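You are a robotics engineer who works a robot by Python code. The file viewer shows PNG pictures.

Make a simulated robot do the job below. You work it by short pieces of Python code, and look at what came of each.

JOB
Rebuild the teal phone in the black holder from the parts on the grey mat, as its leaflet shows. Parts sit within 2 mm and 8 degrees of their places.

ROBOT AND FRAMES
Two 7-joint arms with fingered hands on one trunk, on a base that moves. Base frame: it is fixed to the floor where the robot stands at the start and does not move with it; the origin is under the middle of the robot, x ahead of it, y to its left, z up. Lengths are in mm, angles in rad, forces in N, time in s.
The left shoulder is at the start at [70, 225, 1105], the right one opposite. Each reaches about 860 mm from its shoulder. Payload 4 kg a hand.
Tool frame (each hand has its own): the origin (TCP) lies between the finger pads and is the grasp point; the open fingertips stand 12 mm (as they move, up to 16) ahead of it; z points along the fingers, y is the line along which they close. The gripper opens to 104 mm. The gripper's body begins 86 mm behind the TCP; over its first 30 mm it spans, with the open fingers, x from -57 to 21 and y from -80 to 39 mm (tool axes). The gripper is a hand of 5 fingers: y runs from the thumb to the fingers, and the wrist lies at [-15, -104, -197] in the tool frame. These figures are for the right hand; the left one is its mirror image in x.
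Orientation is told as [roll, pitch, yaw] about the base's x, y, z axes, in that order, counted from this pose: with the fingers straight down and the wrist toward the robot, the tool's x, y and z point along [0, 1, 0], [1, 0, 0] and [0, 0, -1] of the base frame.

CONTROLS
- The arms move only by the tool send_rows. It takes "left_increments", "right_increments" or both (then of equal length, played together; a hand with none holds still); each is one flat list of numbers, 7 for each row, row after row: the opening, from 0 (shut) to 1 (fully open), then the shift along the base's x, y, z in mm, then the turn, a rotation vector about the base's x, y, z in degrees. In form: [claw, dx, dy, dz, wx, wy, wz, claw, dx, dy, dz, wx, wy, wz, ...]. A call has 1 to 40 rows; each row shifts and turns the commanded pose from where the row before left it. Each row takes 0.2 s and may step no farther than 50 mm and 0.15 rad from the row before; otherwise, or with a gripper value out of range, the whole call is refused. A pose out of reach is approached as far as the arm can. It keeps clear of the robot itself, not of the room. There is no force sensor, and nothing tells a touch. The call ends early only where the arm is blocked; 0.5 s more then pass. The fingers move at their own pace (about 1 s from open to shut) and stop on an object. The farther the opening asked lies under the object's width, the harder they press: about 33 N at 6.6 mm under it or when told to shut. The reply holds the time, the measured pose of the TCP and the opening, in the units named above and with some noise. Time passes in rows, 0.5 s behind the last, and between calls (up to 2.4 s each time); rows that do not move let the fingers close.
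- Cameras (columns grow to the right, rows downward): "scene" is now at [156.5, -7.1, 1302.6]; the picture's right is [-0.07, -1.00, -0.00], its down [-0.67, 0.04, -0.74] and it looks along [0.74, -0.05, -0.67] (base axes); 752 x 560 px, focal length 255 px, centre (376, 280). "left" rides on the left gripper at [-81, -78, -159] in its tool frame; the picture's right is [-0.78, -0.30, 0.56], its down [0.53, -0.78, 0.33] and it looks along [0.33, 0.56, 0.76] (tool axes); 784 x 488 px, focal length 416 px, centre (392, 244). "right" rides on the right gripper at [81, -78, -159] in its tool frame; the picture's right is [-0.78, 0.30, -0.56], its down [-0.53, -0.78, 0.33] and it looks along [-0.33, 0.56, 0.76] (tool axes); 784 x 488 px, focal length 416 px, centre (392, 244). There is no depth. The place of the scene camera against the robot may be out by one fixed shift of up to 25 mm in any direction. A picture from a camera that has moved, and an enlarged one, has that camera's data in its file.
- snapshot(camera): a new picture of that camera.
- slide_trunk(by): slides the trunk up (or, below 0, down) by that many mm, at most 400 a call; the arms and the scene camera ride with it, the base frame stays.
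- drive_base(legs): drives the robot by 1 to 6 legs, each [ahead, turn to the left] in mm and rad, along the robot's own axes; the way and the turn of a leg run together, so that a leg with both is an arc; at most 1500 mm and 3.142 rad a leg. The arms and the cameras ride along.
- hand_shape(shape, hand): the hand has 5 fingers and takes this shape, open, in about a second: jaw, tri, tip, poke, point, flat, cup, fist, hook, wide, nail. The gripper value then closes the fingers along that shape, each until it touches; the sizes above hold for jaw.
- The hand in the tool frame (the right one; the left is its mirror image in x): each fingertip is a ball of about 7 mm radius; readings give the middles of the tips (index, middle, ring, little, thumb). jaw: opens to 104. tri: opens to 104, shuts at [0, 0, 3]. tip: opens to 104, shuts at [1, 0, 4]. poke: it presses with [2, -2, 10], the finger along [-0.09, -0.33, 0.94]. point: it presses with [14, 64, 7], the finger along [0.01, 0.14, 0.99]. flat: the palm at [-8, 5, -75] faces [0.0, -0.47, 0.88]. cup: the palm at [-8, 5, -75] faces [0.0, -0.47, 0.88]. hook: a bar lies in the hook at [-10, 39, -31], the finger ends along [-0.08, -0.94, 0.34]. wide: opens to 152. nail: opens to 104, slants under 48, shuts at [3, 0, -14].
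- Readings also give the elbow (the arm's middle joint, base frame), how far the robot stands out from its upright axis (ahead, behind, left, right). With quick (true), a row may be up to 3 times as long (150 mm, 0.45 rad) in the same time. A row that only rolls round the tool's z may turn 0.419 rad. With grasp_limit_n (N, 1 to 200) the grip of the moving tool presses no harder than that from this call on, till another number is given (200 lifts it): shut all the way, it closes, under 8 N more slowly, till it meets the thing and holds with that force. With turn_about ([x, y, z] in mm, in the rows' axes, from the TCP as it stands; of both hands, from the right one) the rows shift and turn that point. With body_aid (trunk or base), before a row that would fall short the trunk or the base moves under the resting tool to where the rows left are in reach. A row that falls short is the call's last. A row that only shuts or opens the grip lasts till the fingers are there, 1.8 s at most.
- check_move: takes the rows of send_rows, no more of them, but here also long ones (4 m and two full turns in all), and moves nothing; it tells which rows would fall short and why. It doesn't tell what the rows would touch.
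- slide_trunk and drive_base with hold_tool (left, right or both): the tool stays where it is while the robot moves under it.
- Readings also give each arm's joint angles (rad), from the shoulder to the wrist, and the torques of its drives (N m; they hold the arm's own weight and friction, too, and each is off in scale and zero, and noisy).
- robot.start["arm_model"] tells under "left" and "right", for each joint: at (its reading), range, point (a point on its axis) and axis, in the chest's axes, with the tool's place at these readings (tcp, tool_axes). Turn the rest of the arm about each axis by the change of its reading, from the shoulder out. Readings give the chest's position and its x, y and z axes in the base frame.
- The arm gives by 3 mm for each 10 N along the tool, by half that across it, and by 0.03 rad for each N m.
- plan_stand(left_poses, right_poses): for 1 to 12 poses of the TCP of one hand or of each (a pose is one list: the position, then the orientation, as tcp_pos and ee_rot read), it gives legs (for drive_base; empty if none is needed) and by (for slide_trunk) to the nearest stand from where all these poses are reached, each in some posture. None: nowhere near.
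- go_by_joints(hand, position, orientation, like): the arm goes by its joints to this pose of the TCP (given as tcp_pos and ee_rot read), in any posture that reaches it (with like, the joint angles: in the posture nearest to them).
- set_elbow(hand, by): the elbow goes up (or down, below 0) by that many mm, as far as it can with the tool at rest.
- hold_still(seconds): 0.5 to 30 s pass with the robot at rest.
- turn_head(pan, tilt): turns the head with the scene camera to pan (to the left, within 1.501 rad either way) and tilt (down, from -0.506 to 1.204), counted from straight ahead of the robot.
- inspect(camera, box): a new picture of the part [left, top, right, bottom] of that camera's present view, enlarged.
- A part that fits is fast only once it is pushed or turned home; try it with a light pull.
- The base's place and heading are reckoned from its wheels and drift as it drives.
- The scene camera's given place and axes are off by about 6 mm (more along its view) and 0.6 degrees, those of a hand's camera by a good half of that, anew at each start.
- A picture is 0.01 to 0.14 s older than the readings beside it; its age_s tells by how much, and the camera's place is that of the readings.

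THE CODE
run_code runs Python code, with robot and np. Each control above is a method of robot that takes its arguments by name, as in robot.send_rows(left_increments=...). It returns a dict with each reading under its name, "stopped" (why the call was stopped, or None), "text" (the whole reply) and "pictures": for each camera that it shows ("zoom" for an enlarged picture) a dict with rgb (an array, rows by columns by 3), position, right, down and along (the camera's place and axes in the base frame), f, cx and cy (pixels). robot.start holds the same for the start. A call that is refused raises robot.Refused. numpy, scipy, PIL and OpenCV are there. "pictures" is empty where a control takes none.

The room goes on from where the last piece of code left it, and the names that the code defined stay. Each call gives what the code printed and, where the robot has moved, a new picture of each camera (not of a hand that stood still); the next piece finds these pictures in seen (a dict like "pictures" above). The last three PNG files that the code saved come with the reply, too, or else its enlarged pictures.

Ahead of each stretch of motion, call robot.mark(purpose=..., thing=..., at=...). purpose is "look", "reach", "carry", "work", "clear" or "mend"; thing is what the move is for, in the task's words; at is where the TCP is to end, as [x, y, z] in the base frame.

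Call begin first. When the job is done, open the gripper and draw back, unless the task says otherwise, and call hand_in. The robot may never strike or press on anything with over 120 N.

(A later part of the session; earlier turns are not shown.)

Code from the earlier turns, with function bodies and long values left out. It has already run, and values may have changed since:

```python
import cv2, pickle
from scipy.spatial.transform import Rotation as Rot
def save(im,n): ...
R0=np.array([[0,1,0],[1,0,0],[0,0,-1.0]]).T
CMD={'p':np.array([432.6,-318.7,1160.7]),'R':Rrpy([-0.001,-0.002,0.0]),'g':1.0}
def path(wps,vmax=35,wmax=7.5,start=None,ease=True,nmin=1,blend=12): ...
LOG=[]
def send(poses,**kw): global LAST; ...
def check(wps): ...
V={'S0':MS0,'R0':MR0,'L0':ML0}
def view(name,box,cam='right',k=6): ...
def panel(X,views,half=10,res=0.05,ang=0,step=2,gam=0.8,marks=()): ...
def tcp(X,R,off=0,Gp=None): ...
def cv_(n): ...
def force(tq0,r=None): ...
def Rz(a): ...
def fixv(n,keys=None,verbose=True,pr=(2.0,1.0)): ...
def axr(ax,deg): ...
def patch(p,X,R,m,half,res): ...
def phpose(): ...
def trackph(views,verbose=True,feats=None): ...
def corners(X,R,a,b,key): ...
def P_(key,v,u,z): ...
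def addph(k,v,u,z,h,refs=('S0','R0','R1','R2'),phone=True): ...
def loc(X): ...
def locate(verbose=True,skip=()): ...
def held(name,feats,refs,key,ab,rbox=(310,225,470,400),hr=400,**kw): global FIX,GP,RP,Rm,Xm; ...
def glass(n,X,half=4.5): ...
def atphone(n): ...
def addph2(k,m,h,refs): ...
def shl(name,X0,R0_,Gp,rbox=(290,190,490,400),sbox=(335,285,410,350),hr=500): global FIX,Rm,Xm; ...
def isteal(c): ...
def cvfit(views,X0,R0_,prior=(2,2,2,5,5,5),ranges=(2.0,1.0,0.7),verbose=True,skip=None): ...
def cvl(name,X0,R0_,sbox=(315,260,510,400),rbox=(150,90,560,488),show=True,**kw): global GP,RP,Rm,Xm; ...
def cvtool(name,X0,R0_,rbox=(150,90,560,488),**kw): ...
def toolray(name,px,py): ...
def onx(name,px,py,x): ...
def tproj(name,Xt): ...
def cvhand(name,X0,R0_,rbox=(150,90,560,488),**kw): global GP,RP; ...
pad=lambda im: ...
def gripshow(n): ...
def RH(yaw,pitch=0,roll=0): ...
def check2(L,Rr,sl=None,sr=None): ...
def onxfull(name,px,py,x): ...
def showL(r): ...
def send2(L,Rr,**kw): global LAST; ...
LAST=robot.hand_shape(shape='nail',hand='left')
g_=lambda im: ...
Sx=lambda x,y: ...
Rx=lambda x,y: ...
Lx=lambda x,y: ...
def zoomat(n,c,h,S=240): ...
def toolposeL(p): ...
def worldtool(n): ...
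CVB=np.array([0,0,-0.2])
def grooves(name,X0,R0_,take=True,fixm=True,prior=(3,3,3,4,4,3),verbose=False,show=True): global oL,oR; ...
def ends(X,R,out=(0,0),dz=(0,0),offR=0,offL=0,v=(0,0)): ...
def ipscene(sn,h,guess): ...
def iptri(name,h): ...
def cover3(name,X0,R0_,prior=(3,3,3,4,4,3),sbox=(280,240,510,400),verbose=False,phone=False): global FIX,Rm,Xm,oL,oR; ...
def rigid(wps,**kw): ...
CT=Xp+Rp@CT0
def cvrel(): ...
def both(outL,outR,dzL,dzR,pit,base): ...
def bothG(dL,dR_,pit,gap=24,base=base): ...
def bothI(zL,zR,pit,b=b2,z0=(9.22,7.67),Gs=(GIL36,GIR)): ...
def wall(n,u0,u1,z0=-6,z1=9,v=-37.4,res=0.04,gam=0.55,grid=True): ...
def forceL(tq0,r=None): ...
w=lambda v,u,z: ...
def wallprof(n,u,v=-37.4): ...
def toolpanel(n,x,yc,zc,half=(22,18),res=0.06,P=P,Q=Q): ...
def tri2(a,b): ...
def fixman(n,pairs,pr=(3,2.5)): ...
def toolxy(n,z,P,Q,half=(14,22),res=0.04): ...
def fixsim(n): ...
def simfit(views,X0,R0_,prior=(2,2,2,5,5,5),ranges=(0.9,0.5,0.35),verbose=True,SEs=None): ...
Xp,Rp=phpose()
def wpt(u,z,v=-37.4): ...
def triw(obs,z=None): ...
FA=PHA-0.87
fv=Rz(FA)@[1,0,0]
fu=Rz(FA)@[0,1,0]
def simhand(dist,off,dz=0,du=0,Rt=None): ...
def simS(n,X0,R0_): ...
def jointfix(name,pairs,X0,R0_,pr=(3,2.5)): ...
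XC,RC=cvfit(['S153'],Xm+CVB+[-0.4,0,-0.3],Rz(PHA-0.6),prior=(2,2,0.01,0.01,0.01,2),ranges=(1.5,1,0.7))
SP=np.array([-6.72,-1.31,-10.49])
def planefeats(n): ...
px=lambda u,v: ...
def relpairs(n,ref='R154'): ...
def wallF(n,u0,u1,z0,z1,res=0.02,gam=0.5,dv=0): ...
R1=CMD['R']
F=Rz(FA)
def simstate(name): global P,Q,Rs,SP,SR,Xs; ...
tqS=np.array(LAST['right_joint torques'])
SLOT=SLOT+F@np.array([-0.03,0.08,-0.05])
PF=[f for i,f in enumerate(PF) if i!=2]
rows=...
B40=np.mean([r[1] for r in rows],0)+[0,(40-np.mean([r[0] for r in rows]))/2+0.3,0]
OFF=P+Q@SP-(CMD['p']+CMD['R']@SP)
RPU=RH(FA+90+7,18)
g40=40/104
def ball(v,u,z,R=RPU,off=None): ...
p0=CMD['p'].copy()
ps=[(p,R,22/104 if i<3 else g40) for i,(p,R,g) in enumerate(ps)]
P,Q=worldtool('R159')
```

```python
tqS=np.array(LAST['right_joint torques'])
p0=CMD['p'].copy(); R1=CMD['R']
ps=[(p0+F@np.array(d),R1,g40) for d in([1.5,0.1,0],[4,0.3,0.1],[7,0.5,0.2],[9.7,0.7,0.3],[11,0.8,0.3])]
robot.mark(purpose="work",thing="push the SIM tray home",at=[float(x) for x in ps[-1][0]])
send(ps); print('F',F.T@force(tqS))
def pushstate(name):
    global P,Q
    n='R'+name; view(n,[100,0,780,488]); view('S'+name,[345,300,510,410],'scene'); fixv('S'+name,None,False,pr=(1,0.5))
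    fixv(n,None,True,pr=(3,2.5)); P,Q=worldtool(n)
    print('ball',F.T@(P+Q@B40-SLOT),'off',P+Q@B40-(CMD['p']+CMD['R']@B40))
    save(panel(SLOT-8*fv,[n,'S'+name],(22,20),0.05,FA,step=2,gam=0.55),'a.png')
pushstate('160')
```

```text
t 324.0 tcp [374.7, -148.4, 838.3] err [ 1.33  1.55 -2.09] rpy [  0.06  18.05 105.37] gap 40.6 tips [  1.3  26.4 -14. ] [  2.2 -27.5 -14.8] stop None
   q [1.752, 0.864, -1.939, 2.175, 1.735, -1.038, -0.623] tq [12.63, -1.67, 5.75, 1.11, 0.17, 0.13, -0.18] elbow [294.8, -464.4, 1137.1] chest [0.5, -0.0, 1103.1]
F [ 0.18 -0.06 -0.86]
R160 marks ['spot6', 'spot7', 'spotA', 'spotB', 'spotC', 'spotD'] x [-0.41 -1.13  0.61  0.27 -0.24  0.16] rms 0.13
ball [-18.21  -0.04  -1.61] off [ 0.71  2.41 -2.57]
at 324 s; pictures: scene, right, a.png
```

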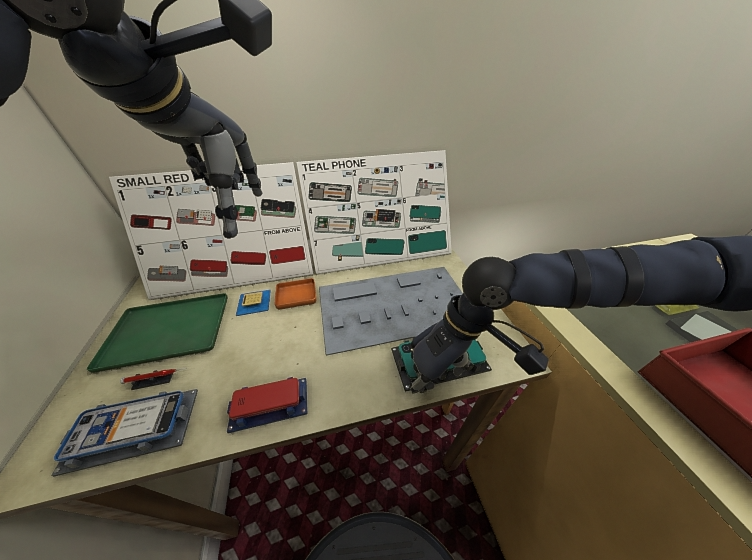

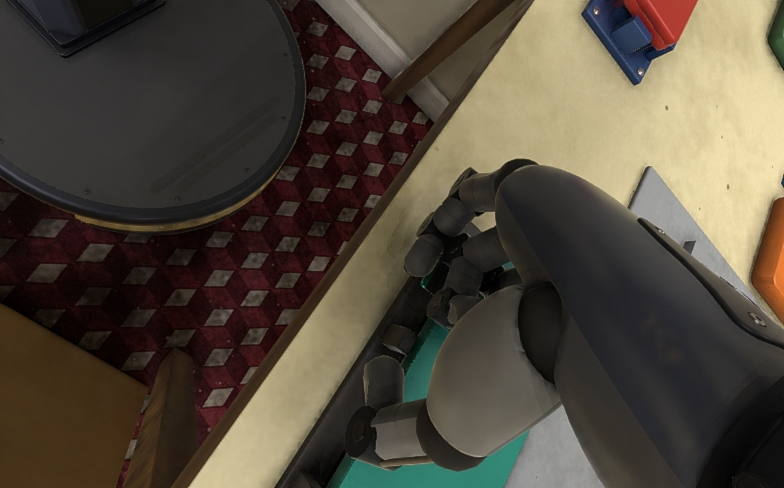

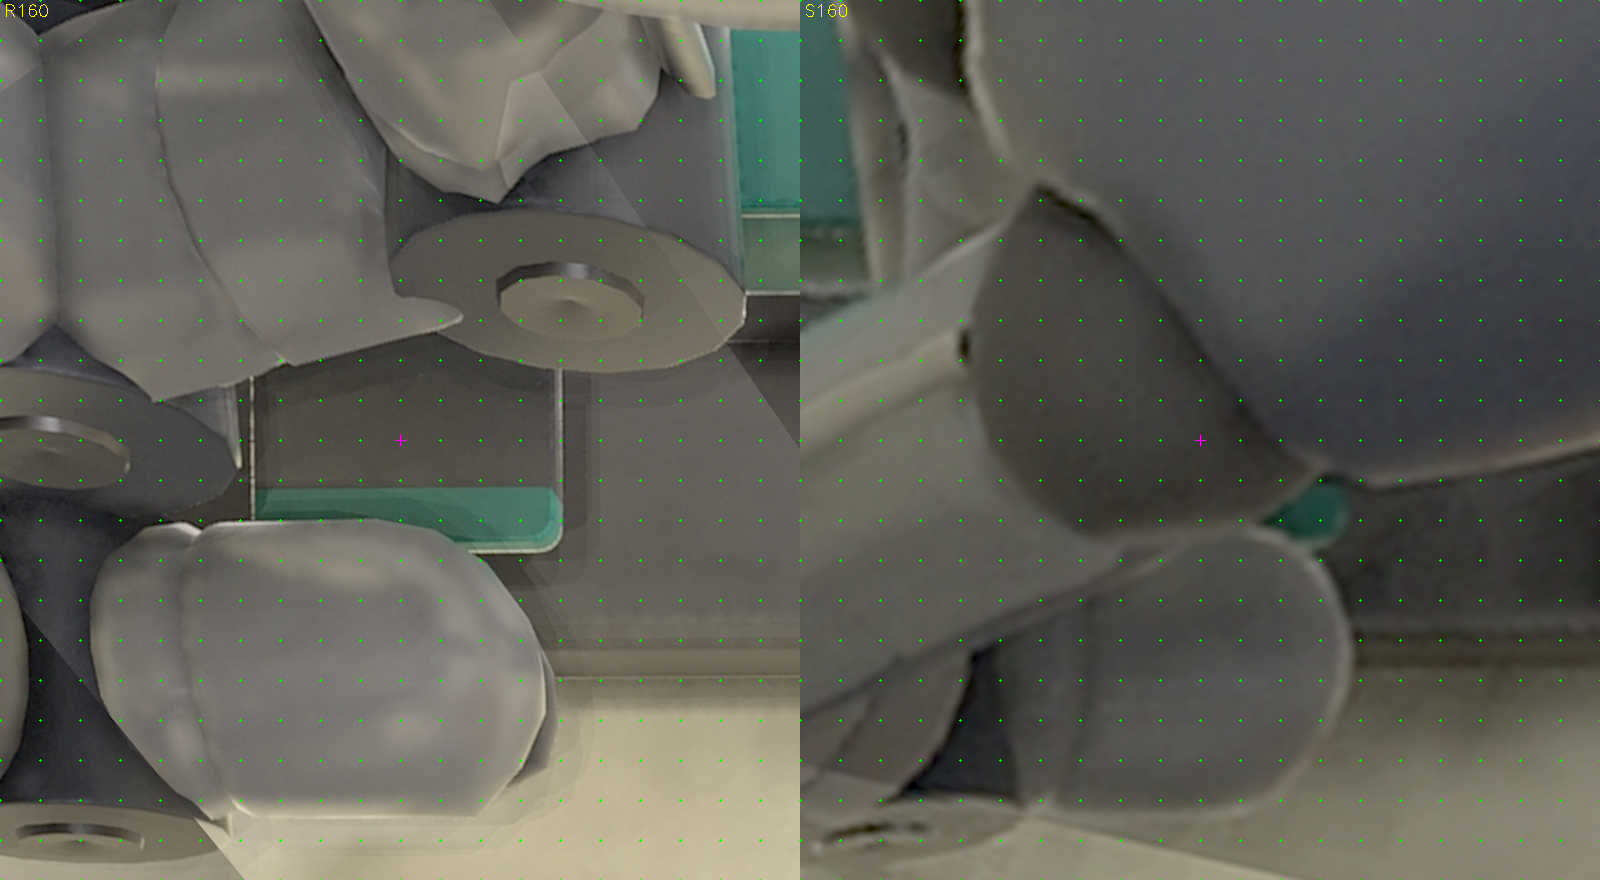

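```python
Xb=CMD['p']+CMD['R']@B40; R1=CMD['R'].copy()
ps=[]
for d,y in(([2,0,0.1],1),([5.5,0,0.2],2.5),([9,0,0.3],4),([11.5,0,0.3],4.5),([13.2,0,0.3],4.5),([14.5,0,0.3],4.5),([15.5,0,0.3],4.5)):
    R=Rz(y)@R1; ps.append((Xb+F@np.array(d)-R@B40,R,g40))
robot.mark(purpose="work",thing="push the SIM tray home",at=[float(x) for x in ps[-1][0]])
send(ps); print('F',F.T@force(tqS))
pushstate('161')
```

```text
t 325.9 tcp [389.7, -143.5, 839.4] err [-1.19  3.24 -1.29] rpy [ -0.17  17.93 110.18] gap 40.5 tips [  2.5  26.7 -14.2] [  2.2 -27.5 -14.8] stop None
   q [1.735, 0.827, -1.913, 2.098, 1.789, -1.07, -0.756] tq [13.94, -1.44, 6.61, -0.59, -0.36, 0.52, -0.18] elbow [304.0, -456.3, 1132.9] chest [0.1, -0.1, 1103.1]
F [-3.    0.03 -1.79]
R161 marks ['spot7', 'spotA', 'spotB', 'spotC', 'spotD'] x [ 0.82 -1.16  0.88  0.37  0.31 -0.81] rms 0.29
ball [-3.64  0.43 -0.74] off [-0.29  2.74 -2.  ]
at 326 s; pictures: scene, right, a.png
```

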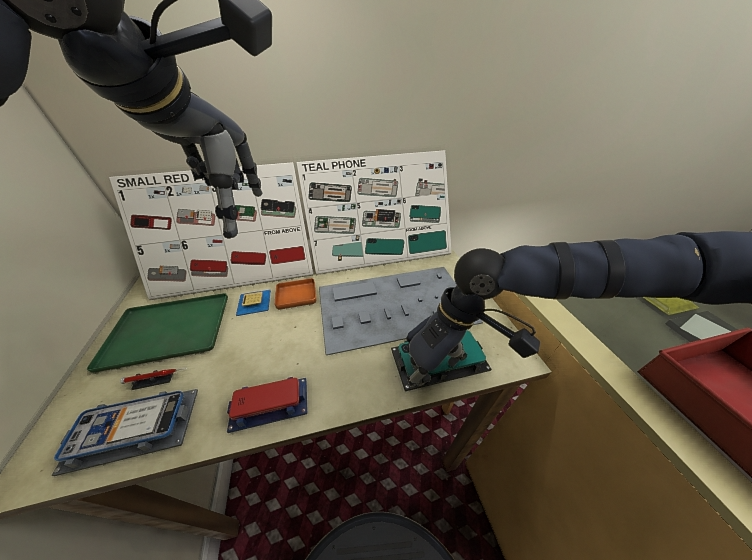

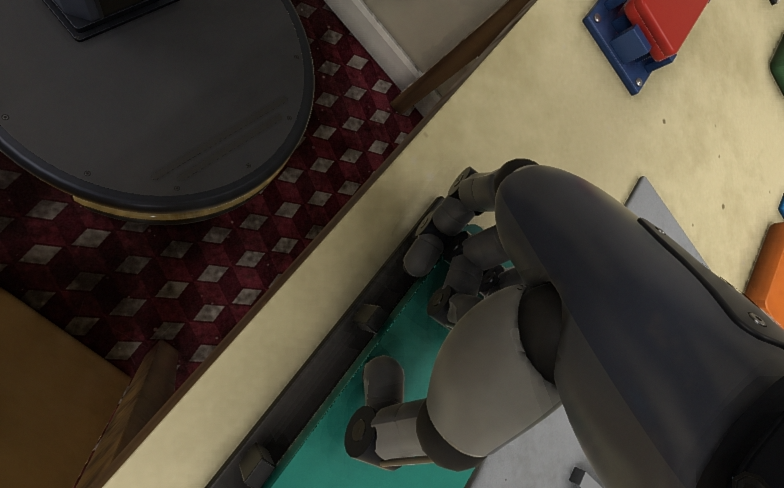

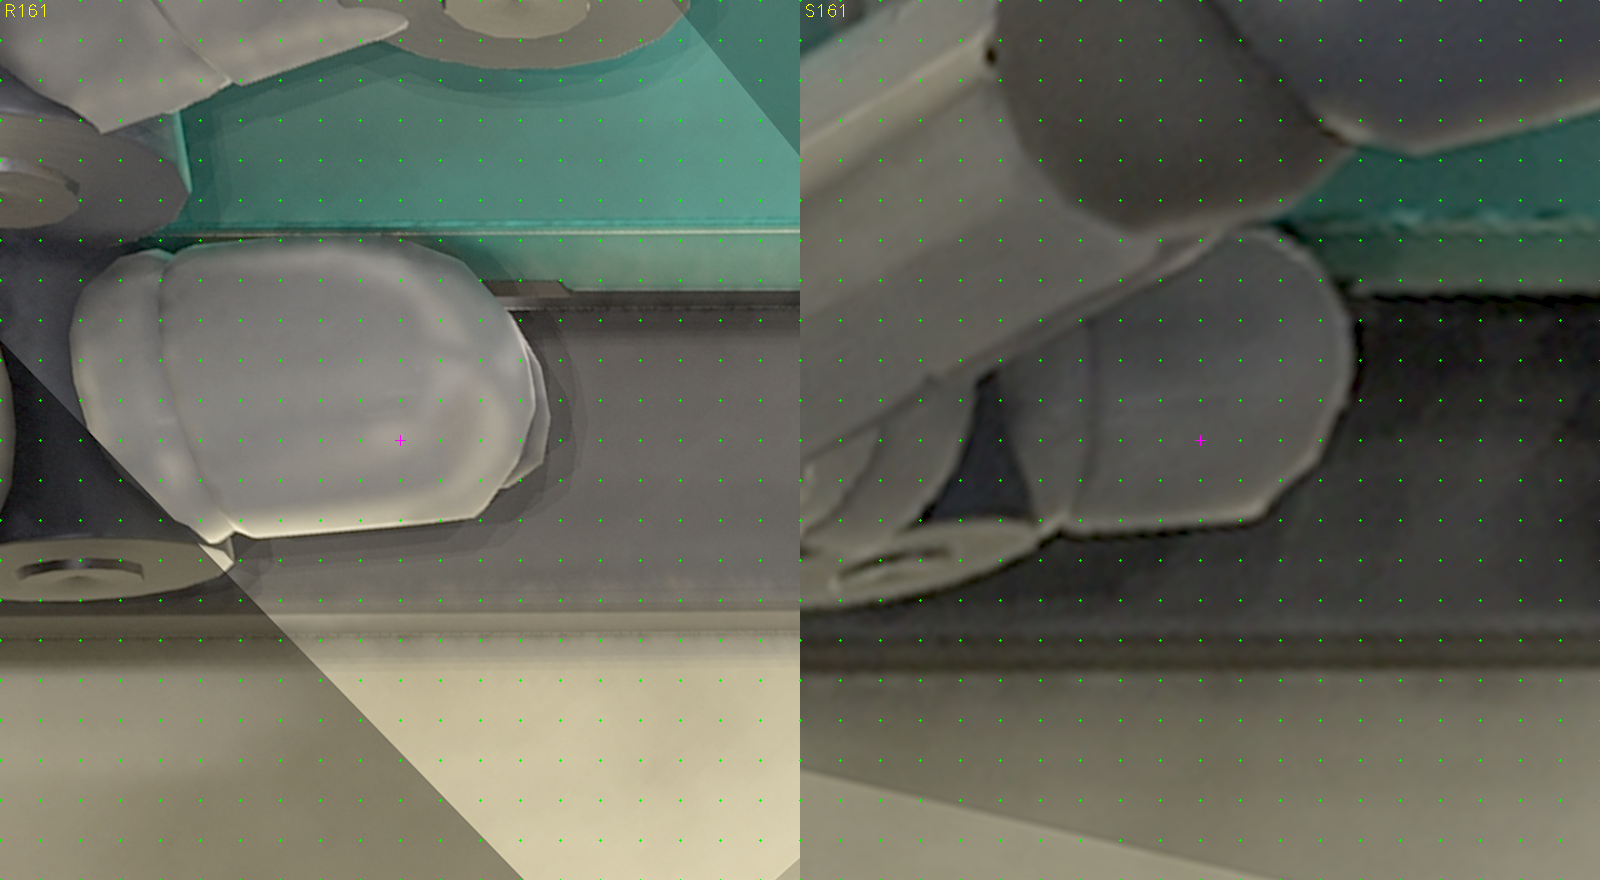

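```python
save(np.vstack([wallF('R161',-14,2,-6,8,res=0.015,gam=0.5)]),'a.png')
save(panel(SLOT-6*fu,['R161'],(6,8),0.013,FA,step=1,gam=0.5),'b.png')
print(F.T@(cv_('R161')['position']-SLOT))
im=V['SL1']['rgb']; save(cv2.resize(im[560:700,170:560],None,fx=4,fy=4,interpolation=cv2.INTER_CUBIC),'c.png')
```

```text
[-71.43 -68.57 165.34]
at 326 s; pictures: a.png, b.png, c.png
```

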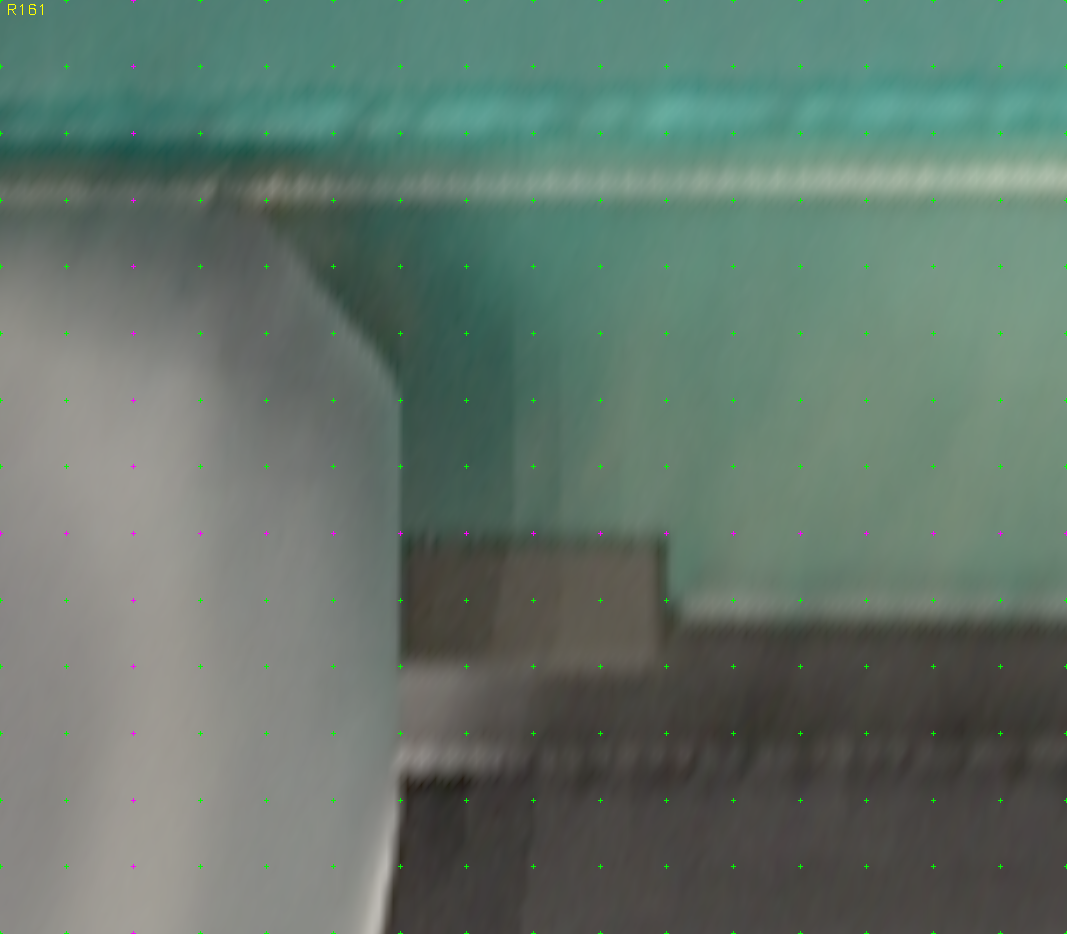

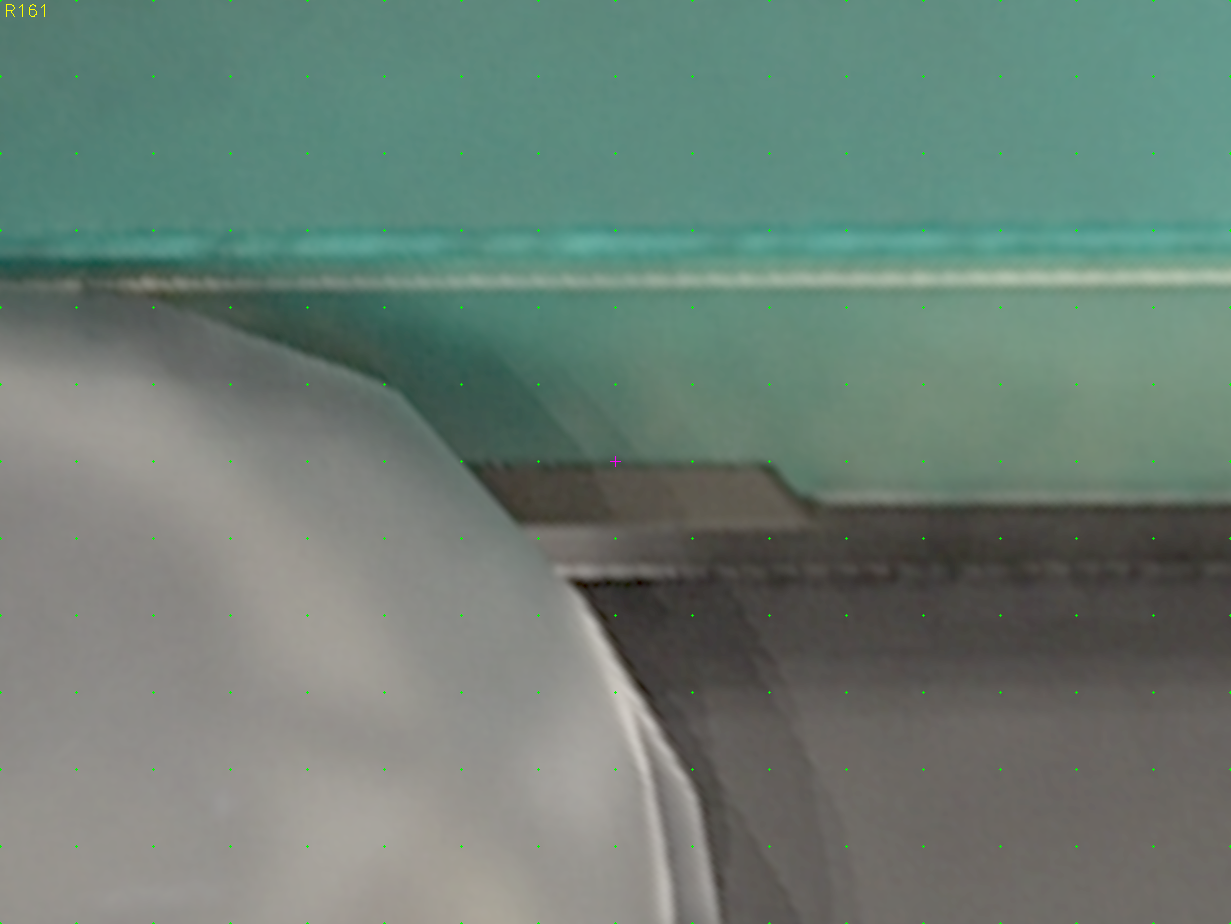

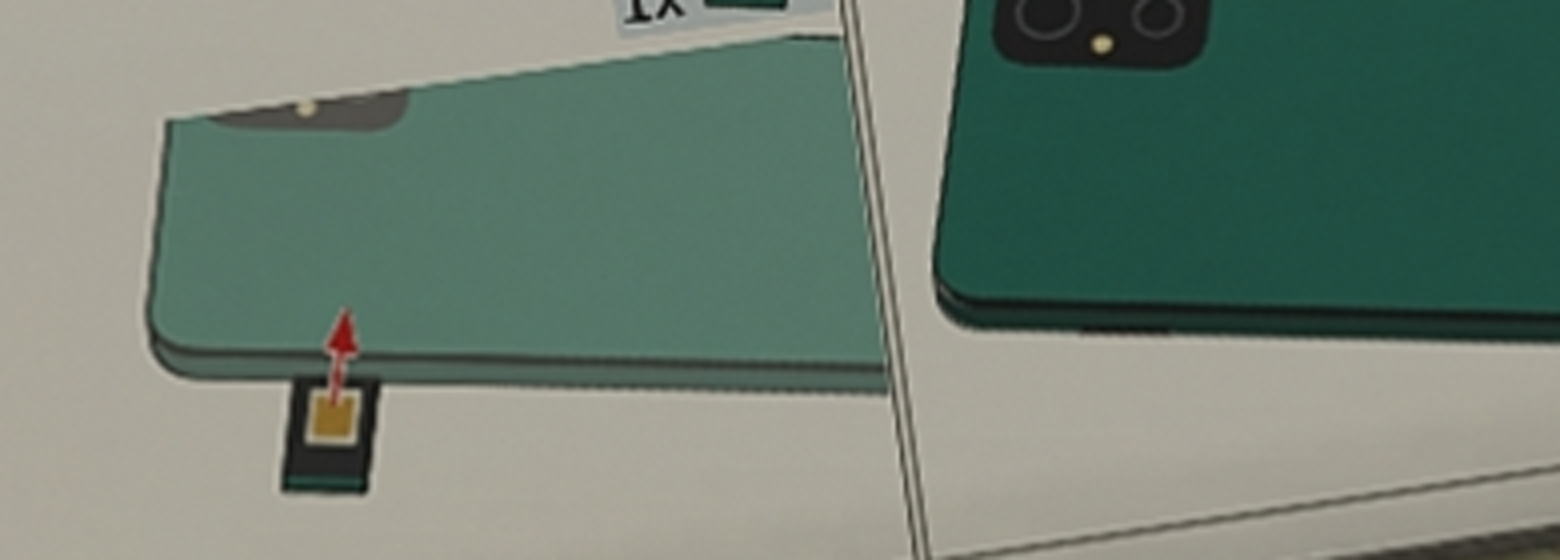

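```python
p0=CMD['p'].copy(); R1=CMD['R']
robot.mark(purpose="work",thing="push the SIM tray home",at=[float(x) for x in p0+3*fv])
send([(p0+d*fv,R1,g40) for d in(1.5,3.0)]); print('F',F.T@force(tqS))
pushstate('162')
ps=path([(p0-8*fv+[0,0,1],R1,g40),(p0-22*fv+14*fu+[0,0,26],R1,g40)],vmax=14,blend=5)
robot.mark(purpose="clear",thing="SIM tray",at=[float(x) for x in ps[-1][0]])
send(ps)
view('R163',[100,0,780,488]); fixv('R163',None,True,pr=(3,2.5)); view('S163',[345,300,510,410],'scene'); fixv('S163',None,False,pr=(1,0.5))
save(np.vstack([wallF(n,-14,14,-5,8,res=0.025,gam=0.5) for n in('R162','R163','S163')]),'b.png')
```

```text
t 326.7 tcp [389.2, -144.1, 838.1] err [-4.66  2.18 -2.59] rpy [  0.    17.93 110.41] gap 40.7 tips [  2.5  26.7 -14.2] [  2.2 -27.5 -14.8] stop None
   q [1.731, 0.826, -1.911, 2.093, 1.792, -1.073, -0.764] tq [15.29, -0.47, 6.86, -1.6, -0.85, 0.83, -0.21] elbow [306.6, -454.8, 1134.7] chest [-0.9, -0.2, 1101.6]
F [-5.61  0.41 -1.8 ]
R162 marks ['spot7', 'spotA', 'spotB', 'spotC', 'spotD'] x [ 0.22 -0.41 -1.71  0.7   0.04 -0.08] rms 0.19
ball [-3.12  0.36 -0.9 ] off [-2.72  2.28 -2.16]
t 328.2 tcp [367.1, -134.3, 864.0] err [ 0.09  1.97 -2.69] rpy [ -0.06  17.88 110.01] gap 40.9 tips [  0.9  27.7 -13.7] [  2.2 -27.5 -14.8] stop None
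   q [1.782, 0.829, -1.892, 2.189, 1.798, -1.082, -0.658] tq [13.6, -0.84, 5.57, 0.65, 0.0, 0.15, -0.13] elbow [304.7, -454.2, 1152.6] chest [0.5, -0.2, 1107.2]
R163 marks ['spotA', 'spotB', 'spotC', 'spotD'] x [-0.36  0.25  1.   -0.32  0.97 -0.  ] rms 0.08
at 328 s; pictures: scene, right, a.png, b.png
```

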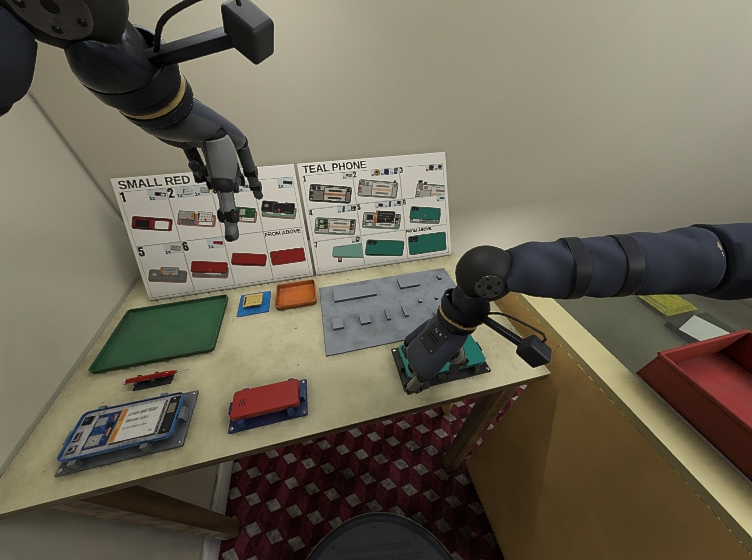

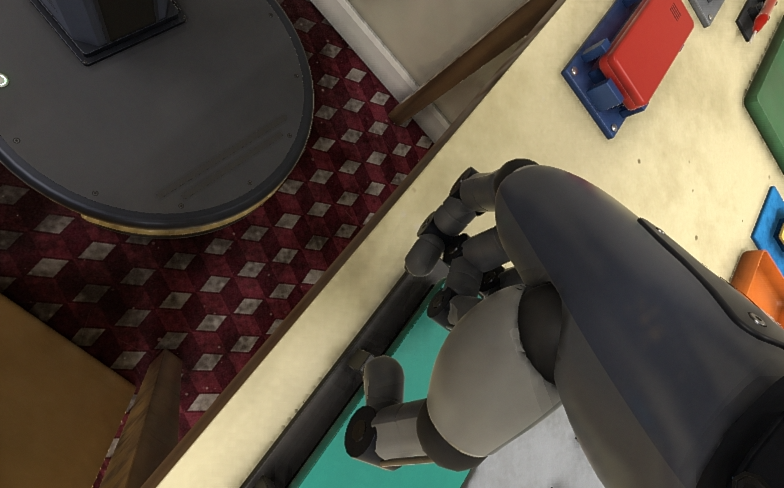

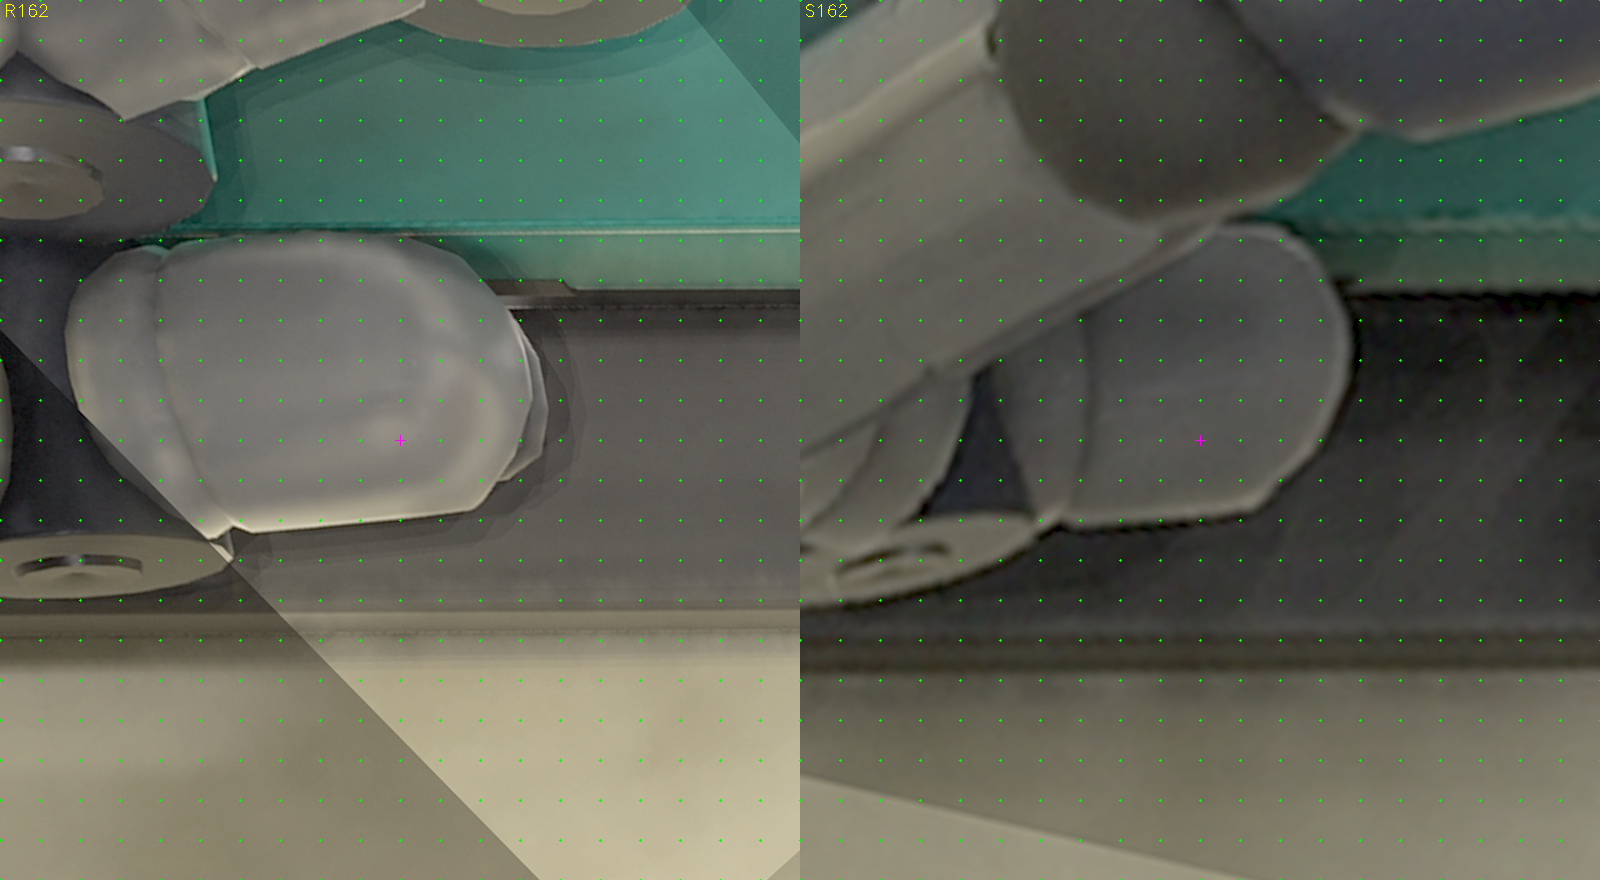

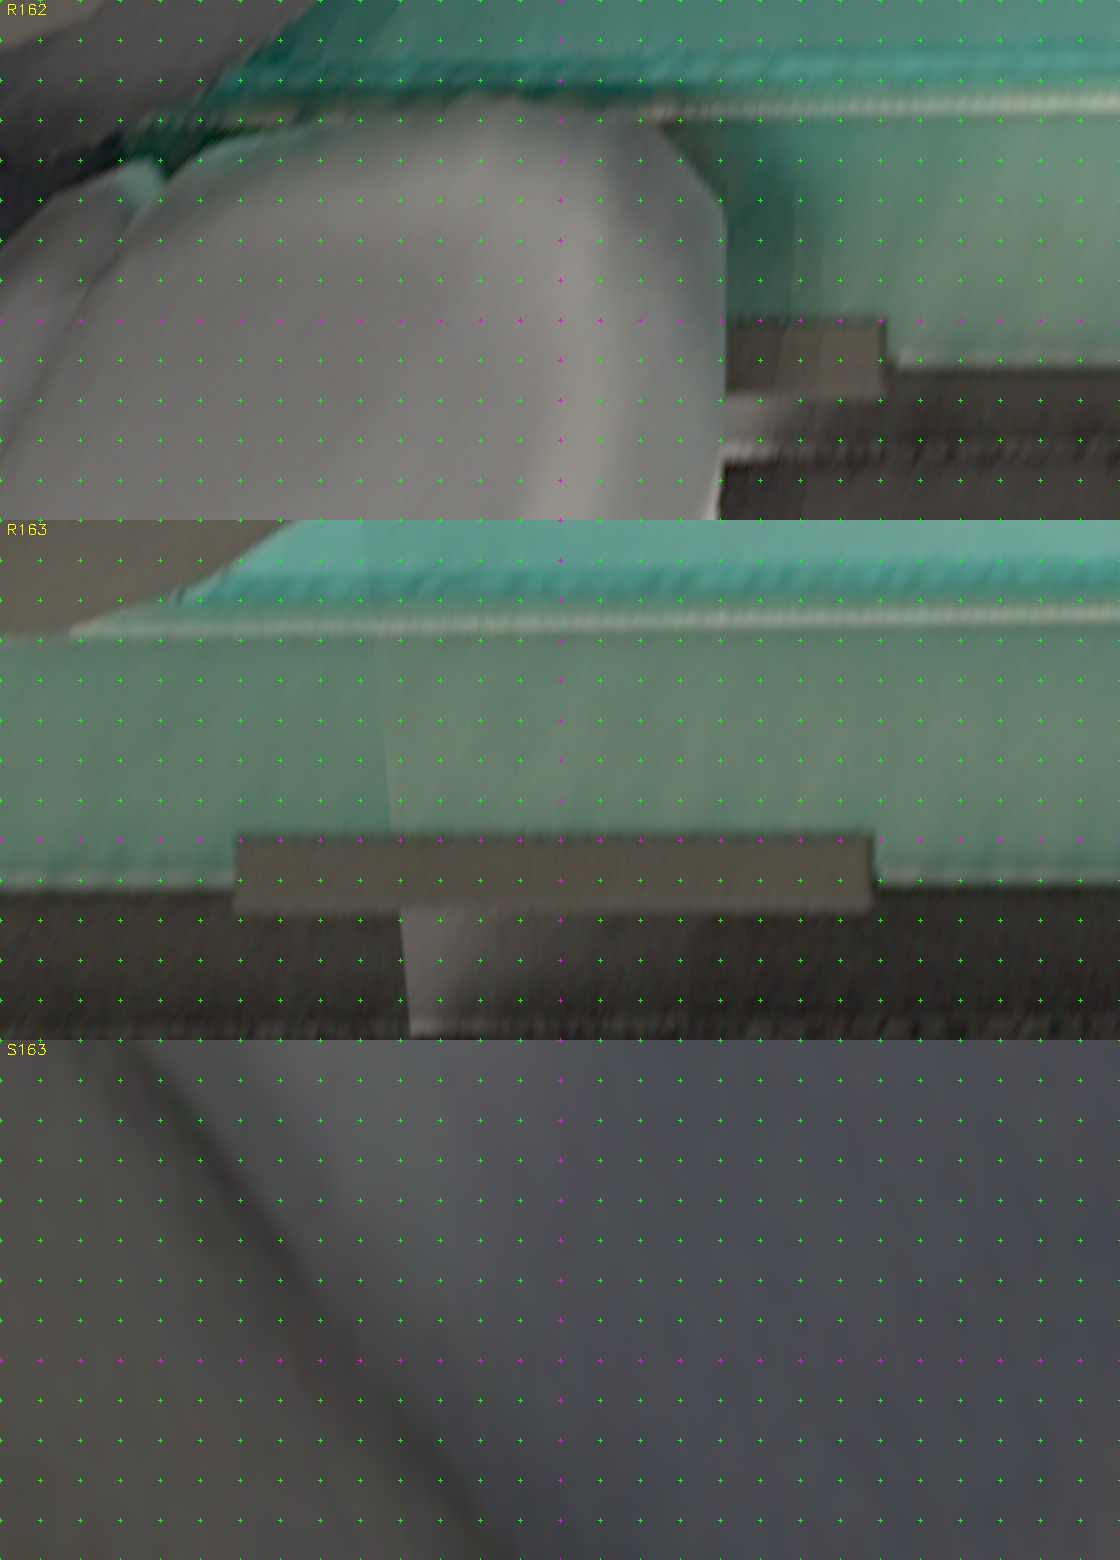

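```python
RHOME=np.array(robot.start['right_tcp_pos'],float); print(RHOME,robot.start['right_ee_rot'])
p0=CMD['p'].copy()
ps=path([(p0+[5,-5,50],RH(100,14),g40),(RHOME,R0,1.0)],vmax=32,wmax=7.8,blend=25)
ps=[(p,R,g40 if i<4 else 1.0) for i,(p,R,g) in enumerate(ps)]
t=check(ps); print(len(ps),t[:80])
if t.startswith('every row'):
    robot.mark(purpose="clear",thing="teal phone",at=[float(x) for x in RHOME])
    send(ps)
    view('S164',[300,255,510,410],'scene'); fixv('S164',None,True,pr=(1,0.5))
    X,R=cvfit(['S164'],XC,RC,prior=(2,2,0.01,0.01,0.01,2),ranges=(1.5,1,0.7)); print('cover',Rp.T@(X-CVB-CT),np.degrees(Rot.from_matrix(Rp.T@R).as_euler('xyz')))
    save(cv2.resize(V['S164']['rgb'],None,fx=1.3,fy=1.3,interpolation=cv2.INTER_CUBIC),'a.png')
    s0=robot.start['pictures']['scene']['rgb']; s1=robot.snapshot(camera='scene')['pictures']['scene']['rgb']
    save(cv2.resize(np.vstack([s0[130:530],s1[130:530]]),None,fx=2,fy=2,interpolation=cv2.INTER_CUBIC),'b.png')
```

```text
[ 432.7 -318.7 1160.7] [-0.001, -0.002, 0.0]
20 every row is in reach
right fingertips at the last pose, as now bent (base frame
t 332.4 tcp [432.5, -317.1, 1159.0] err [-0.2  1.6 -1.7] rpy [-0.23  0.06 -0.11] gap 97.3 tips [ 0.1 56.6  3.1] [  0.1 -58.    1.7] stop None
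   q [2.45, 1.246, -1.693, 2.012, 1.679, -1.632, 0.764] tq [8.94, -7.64, 5.18, -2.14, -0.72, 0.31, -0.15] elbow [151.8, -530.5, 1194.7] chest [1.4, -0.4, 1103.0]
S164 marks ['spot1', 'spot2', 'spot3', 'spot4', 'spot5', 'spot6', 'spot7', 'spot8', 'spot9', 'post2', 'scrNR'] x [ 0.19  0.07 -0.17 -0.15  0.1  -0.12] rms 0.45
cover feats {'S164': [0, 1, 2, 3, 4, 5, 6]} edges {'S164': [46, 46, 18, 18]} rms 0.26 sd [0.06 0.04 0.01 0.01 0.01 0.06]
cover [ 0.18 -0.2   0.02] [-0.   -0.   -0.43]
at 337 s; pictures: scene, right, a.png, b.png
```

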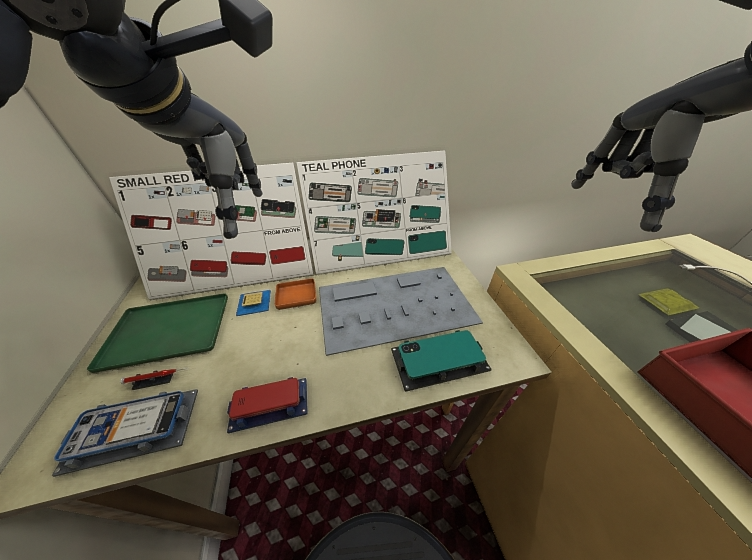

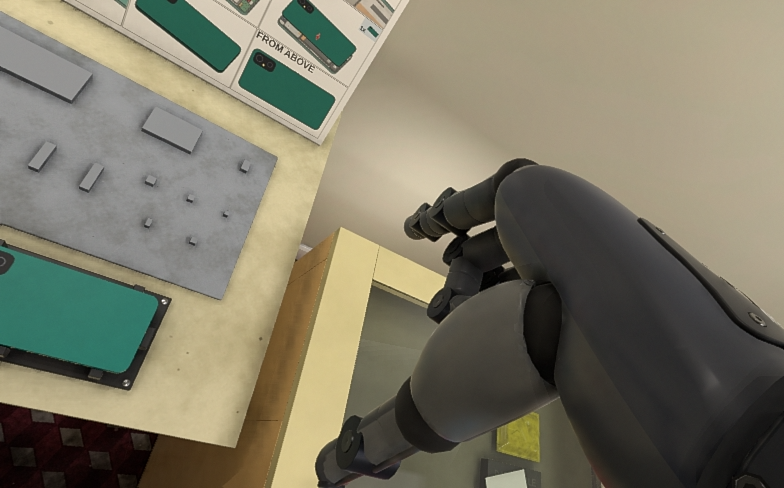

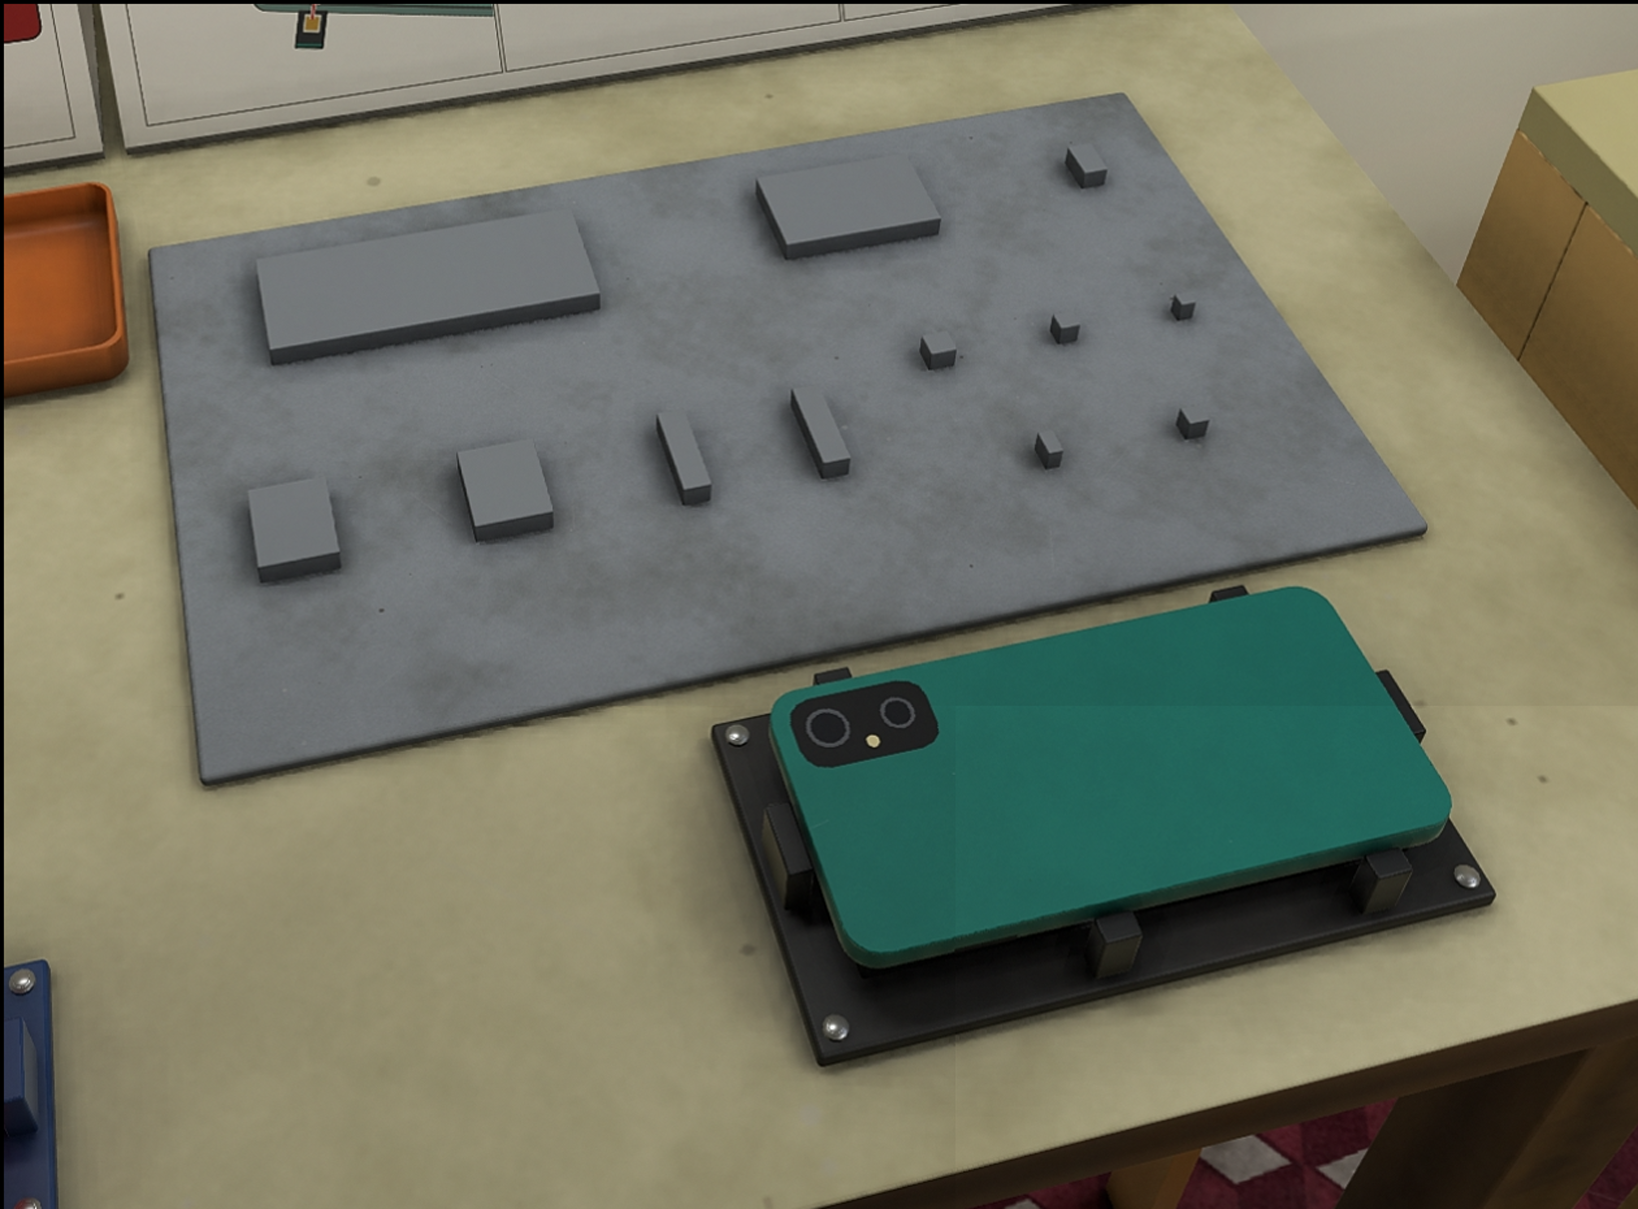

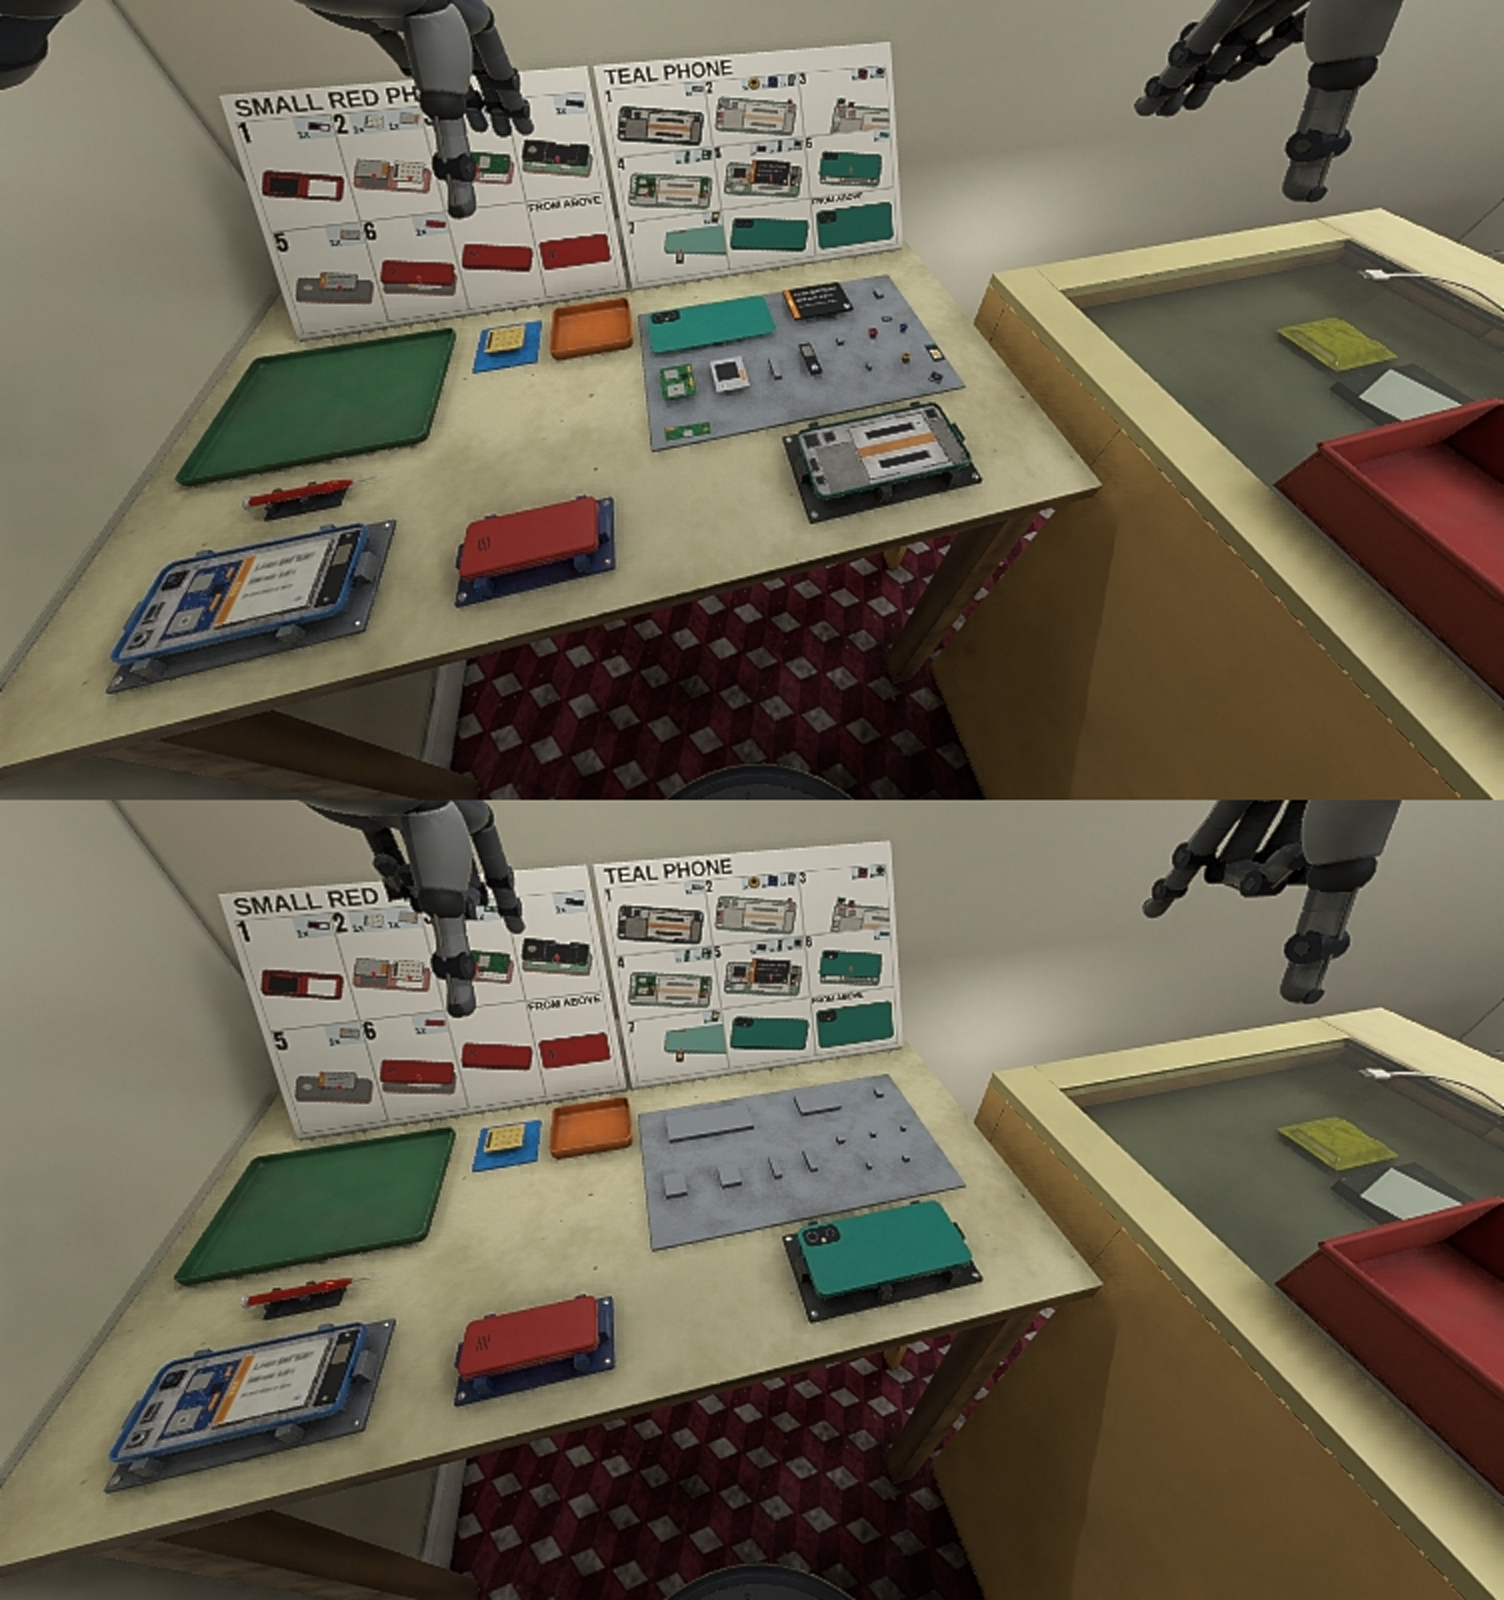

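Request:
hand_in()

```text
Handed in.
```

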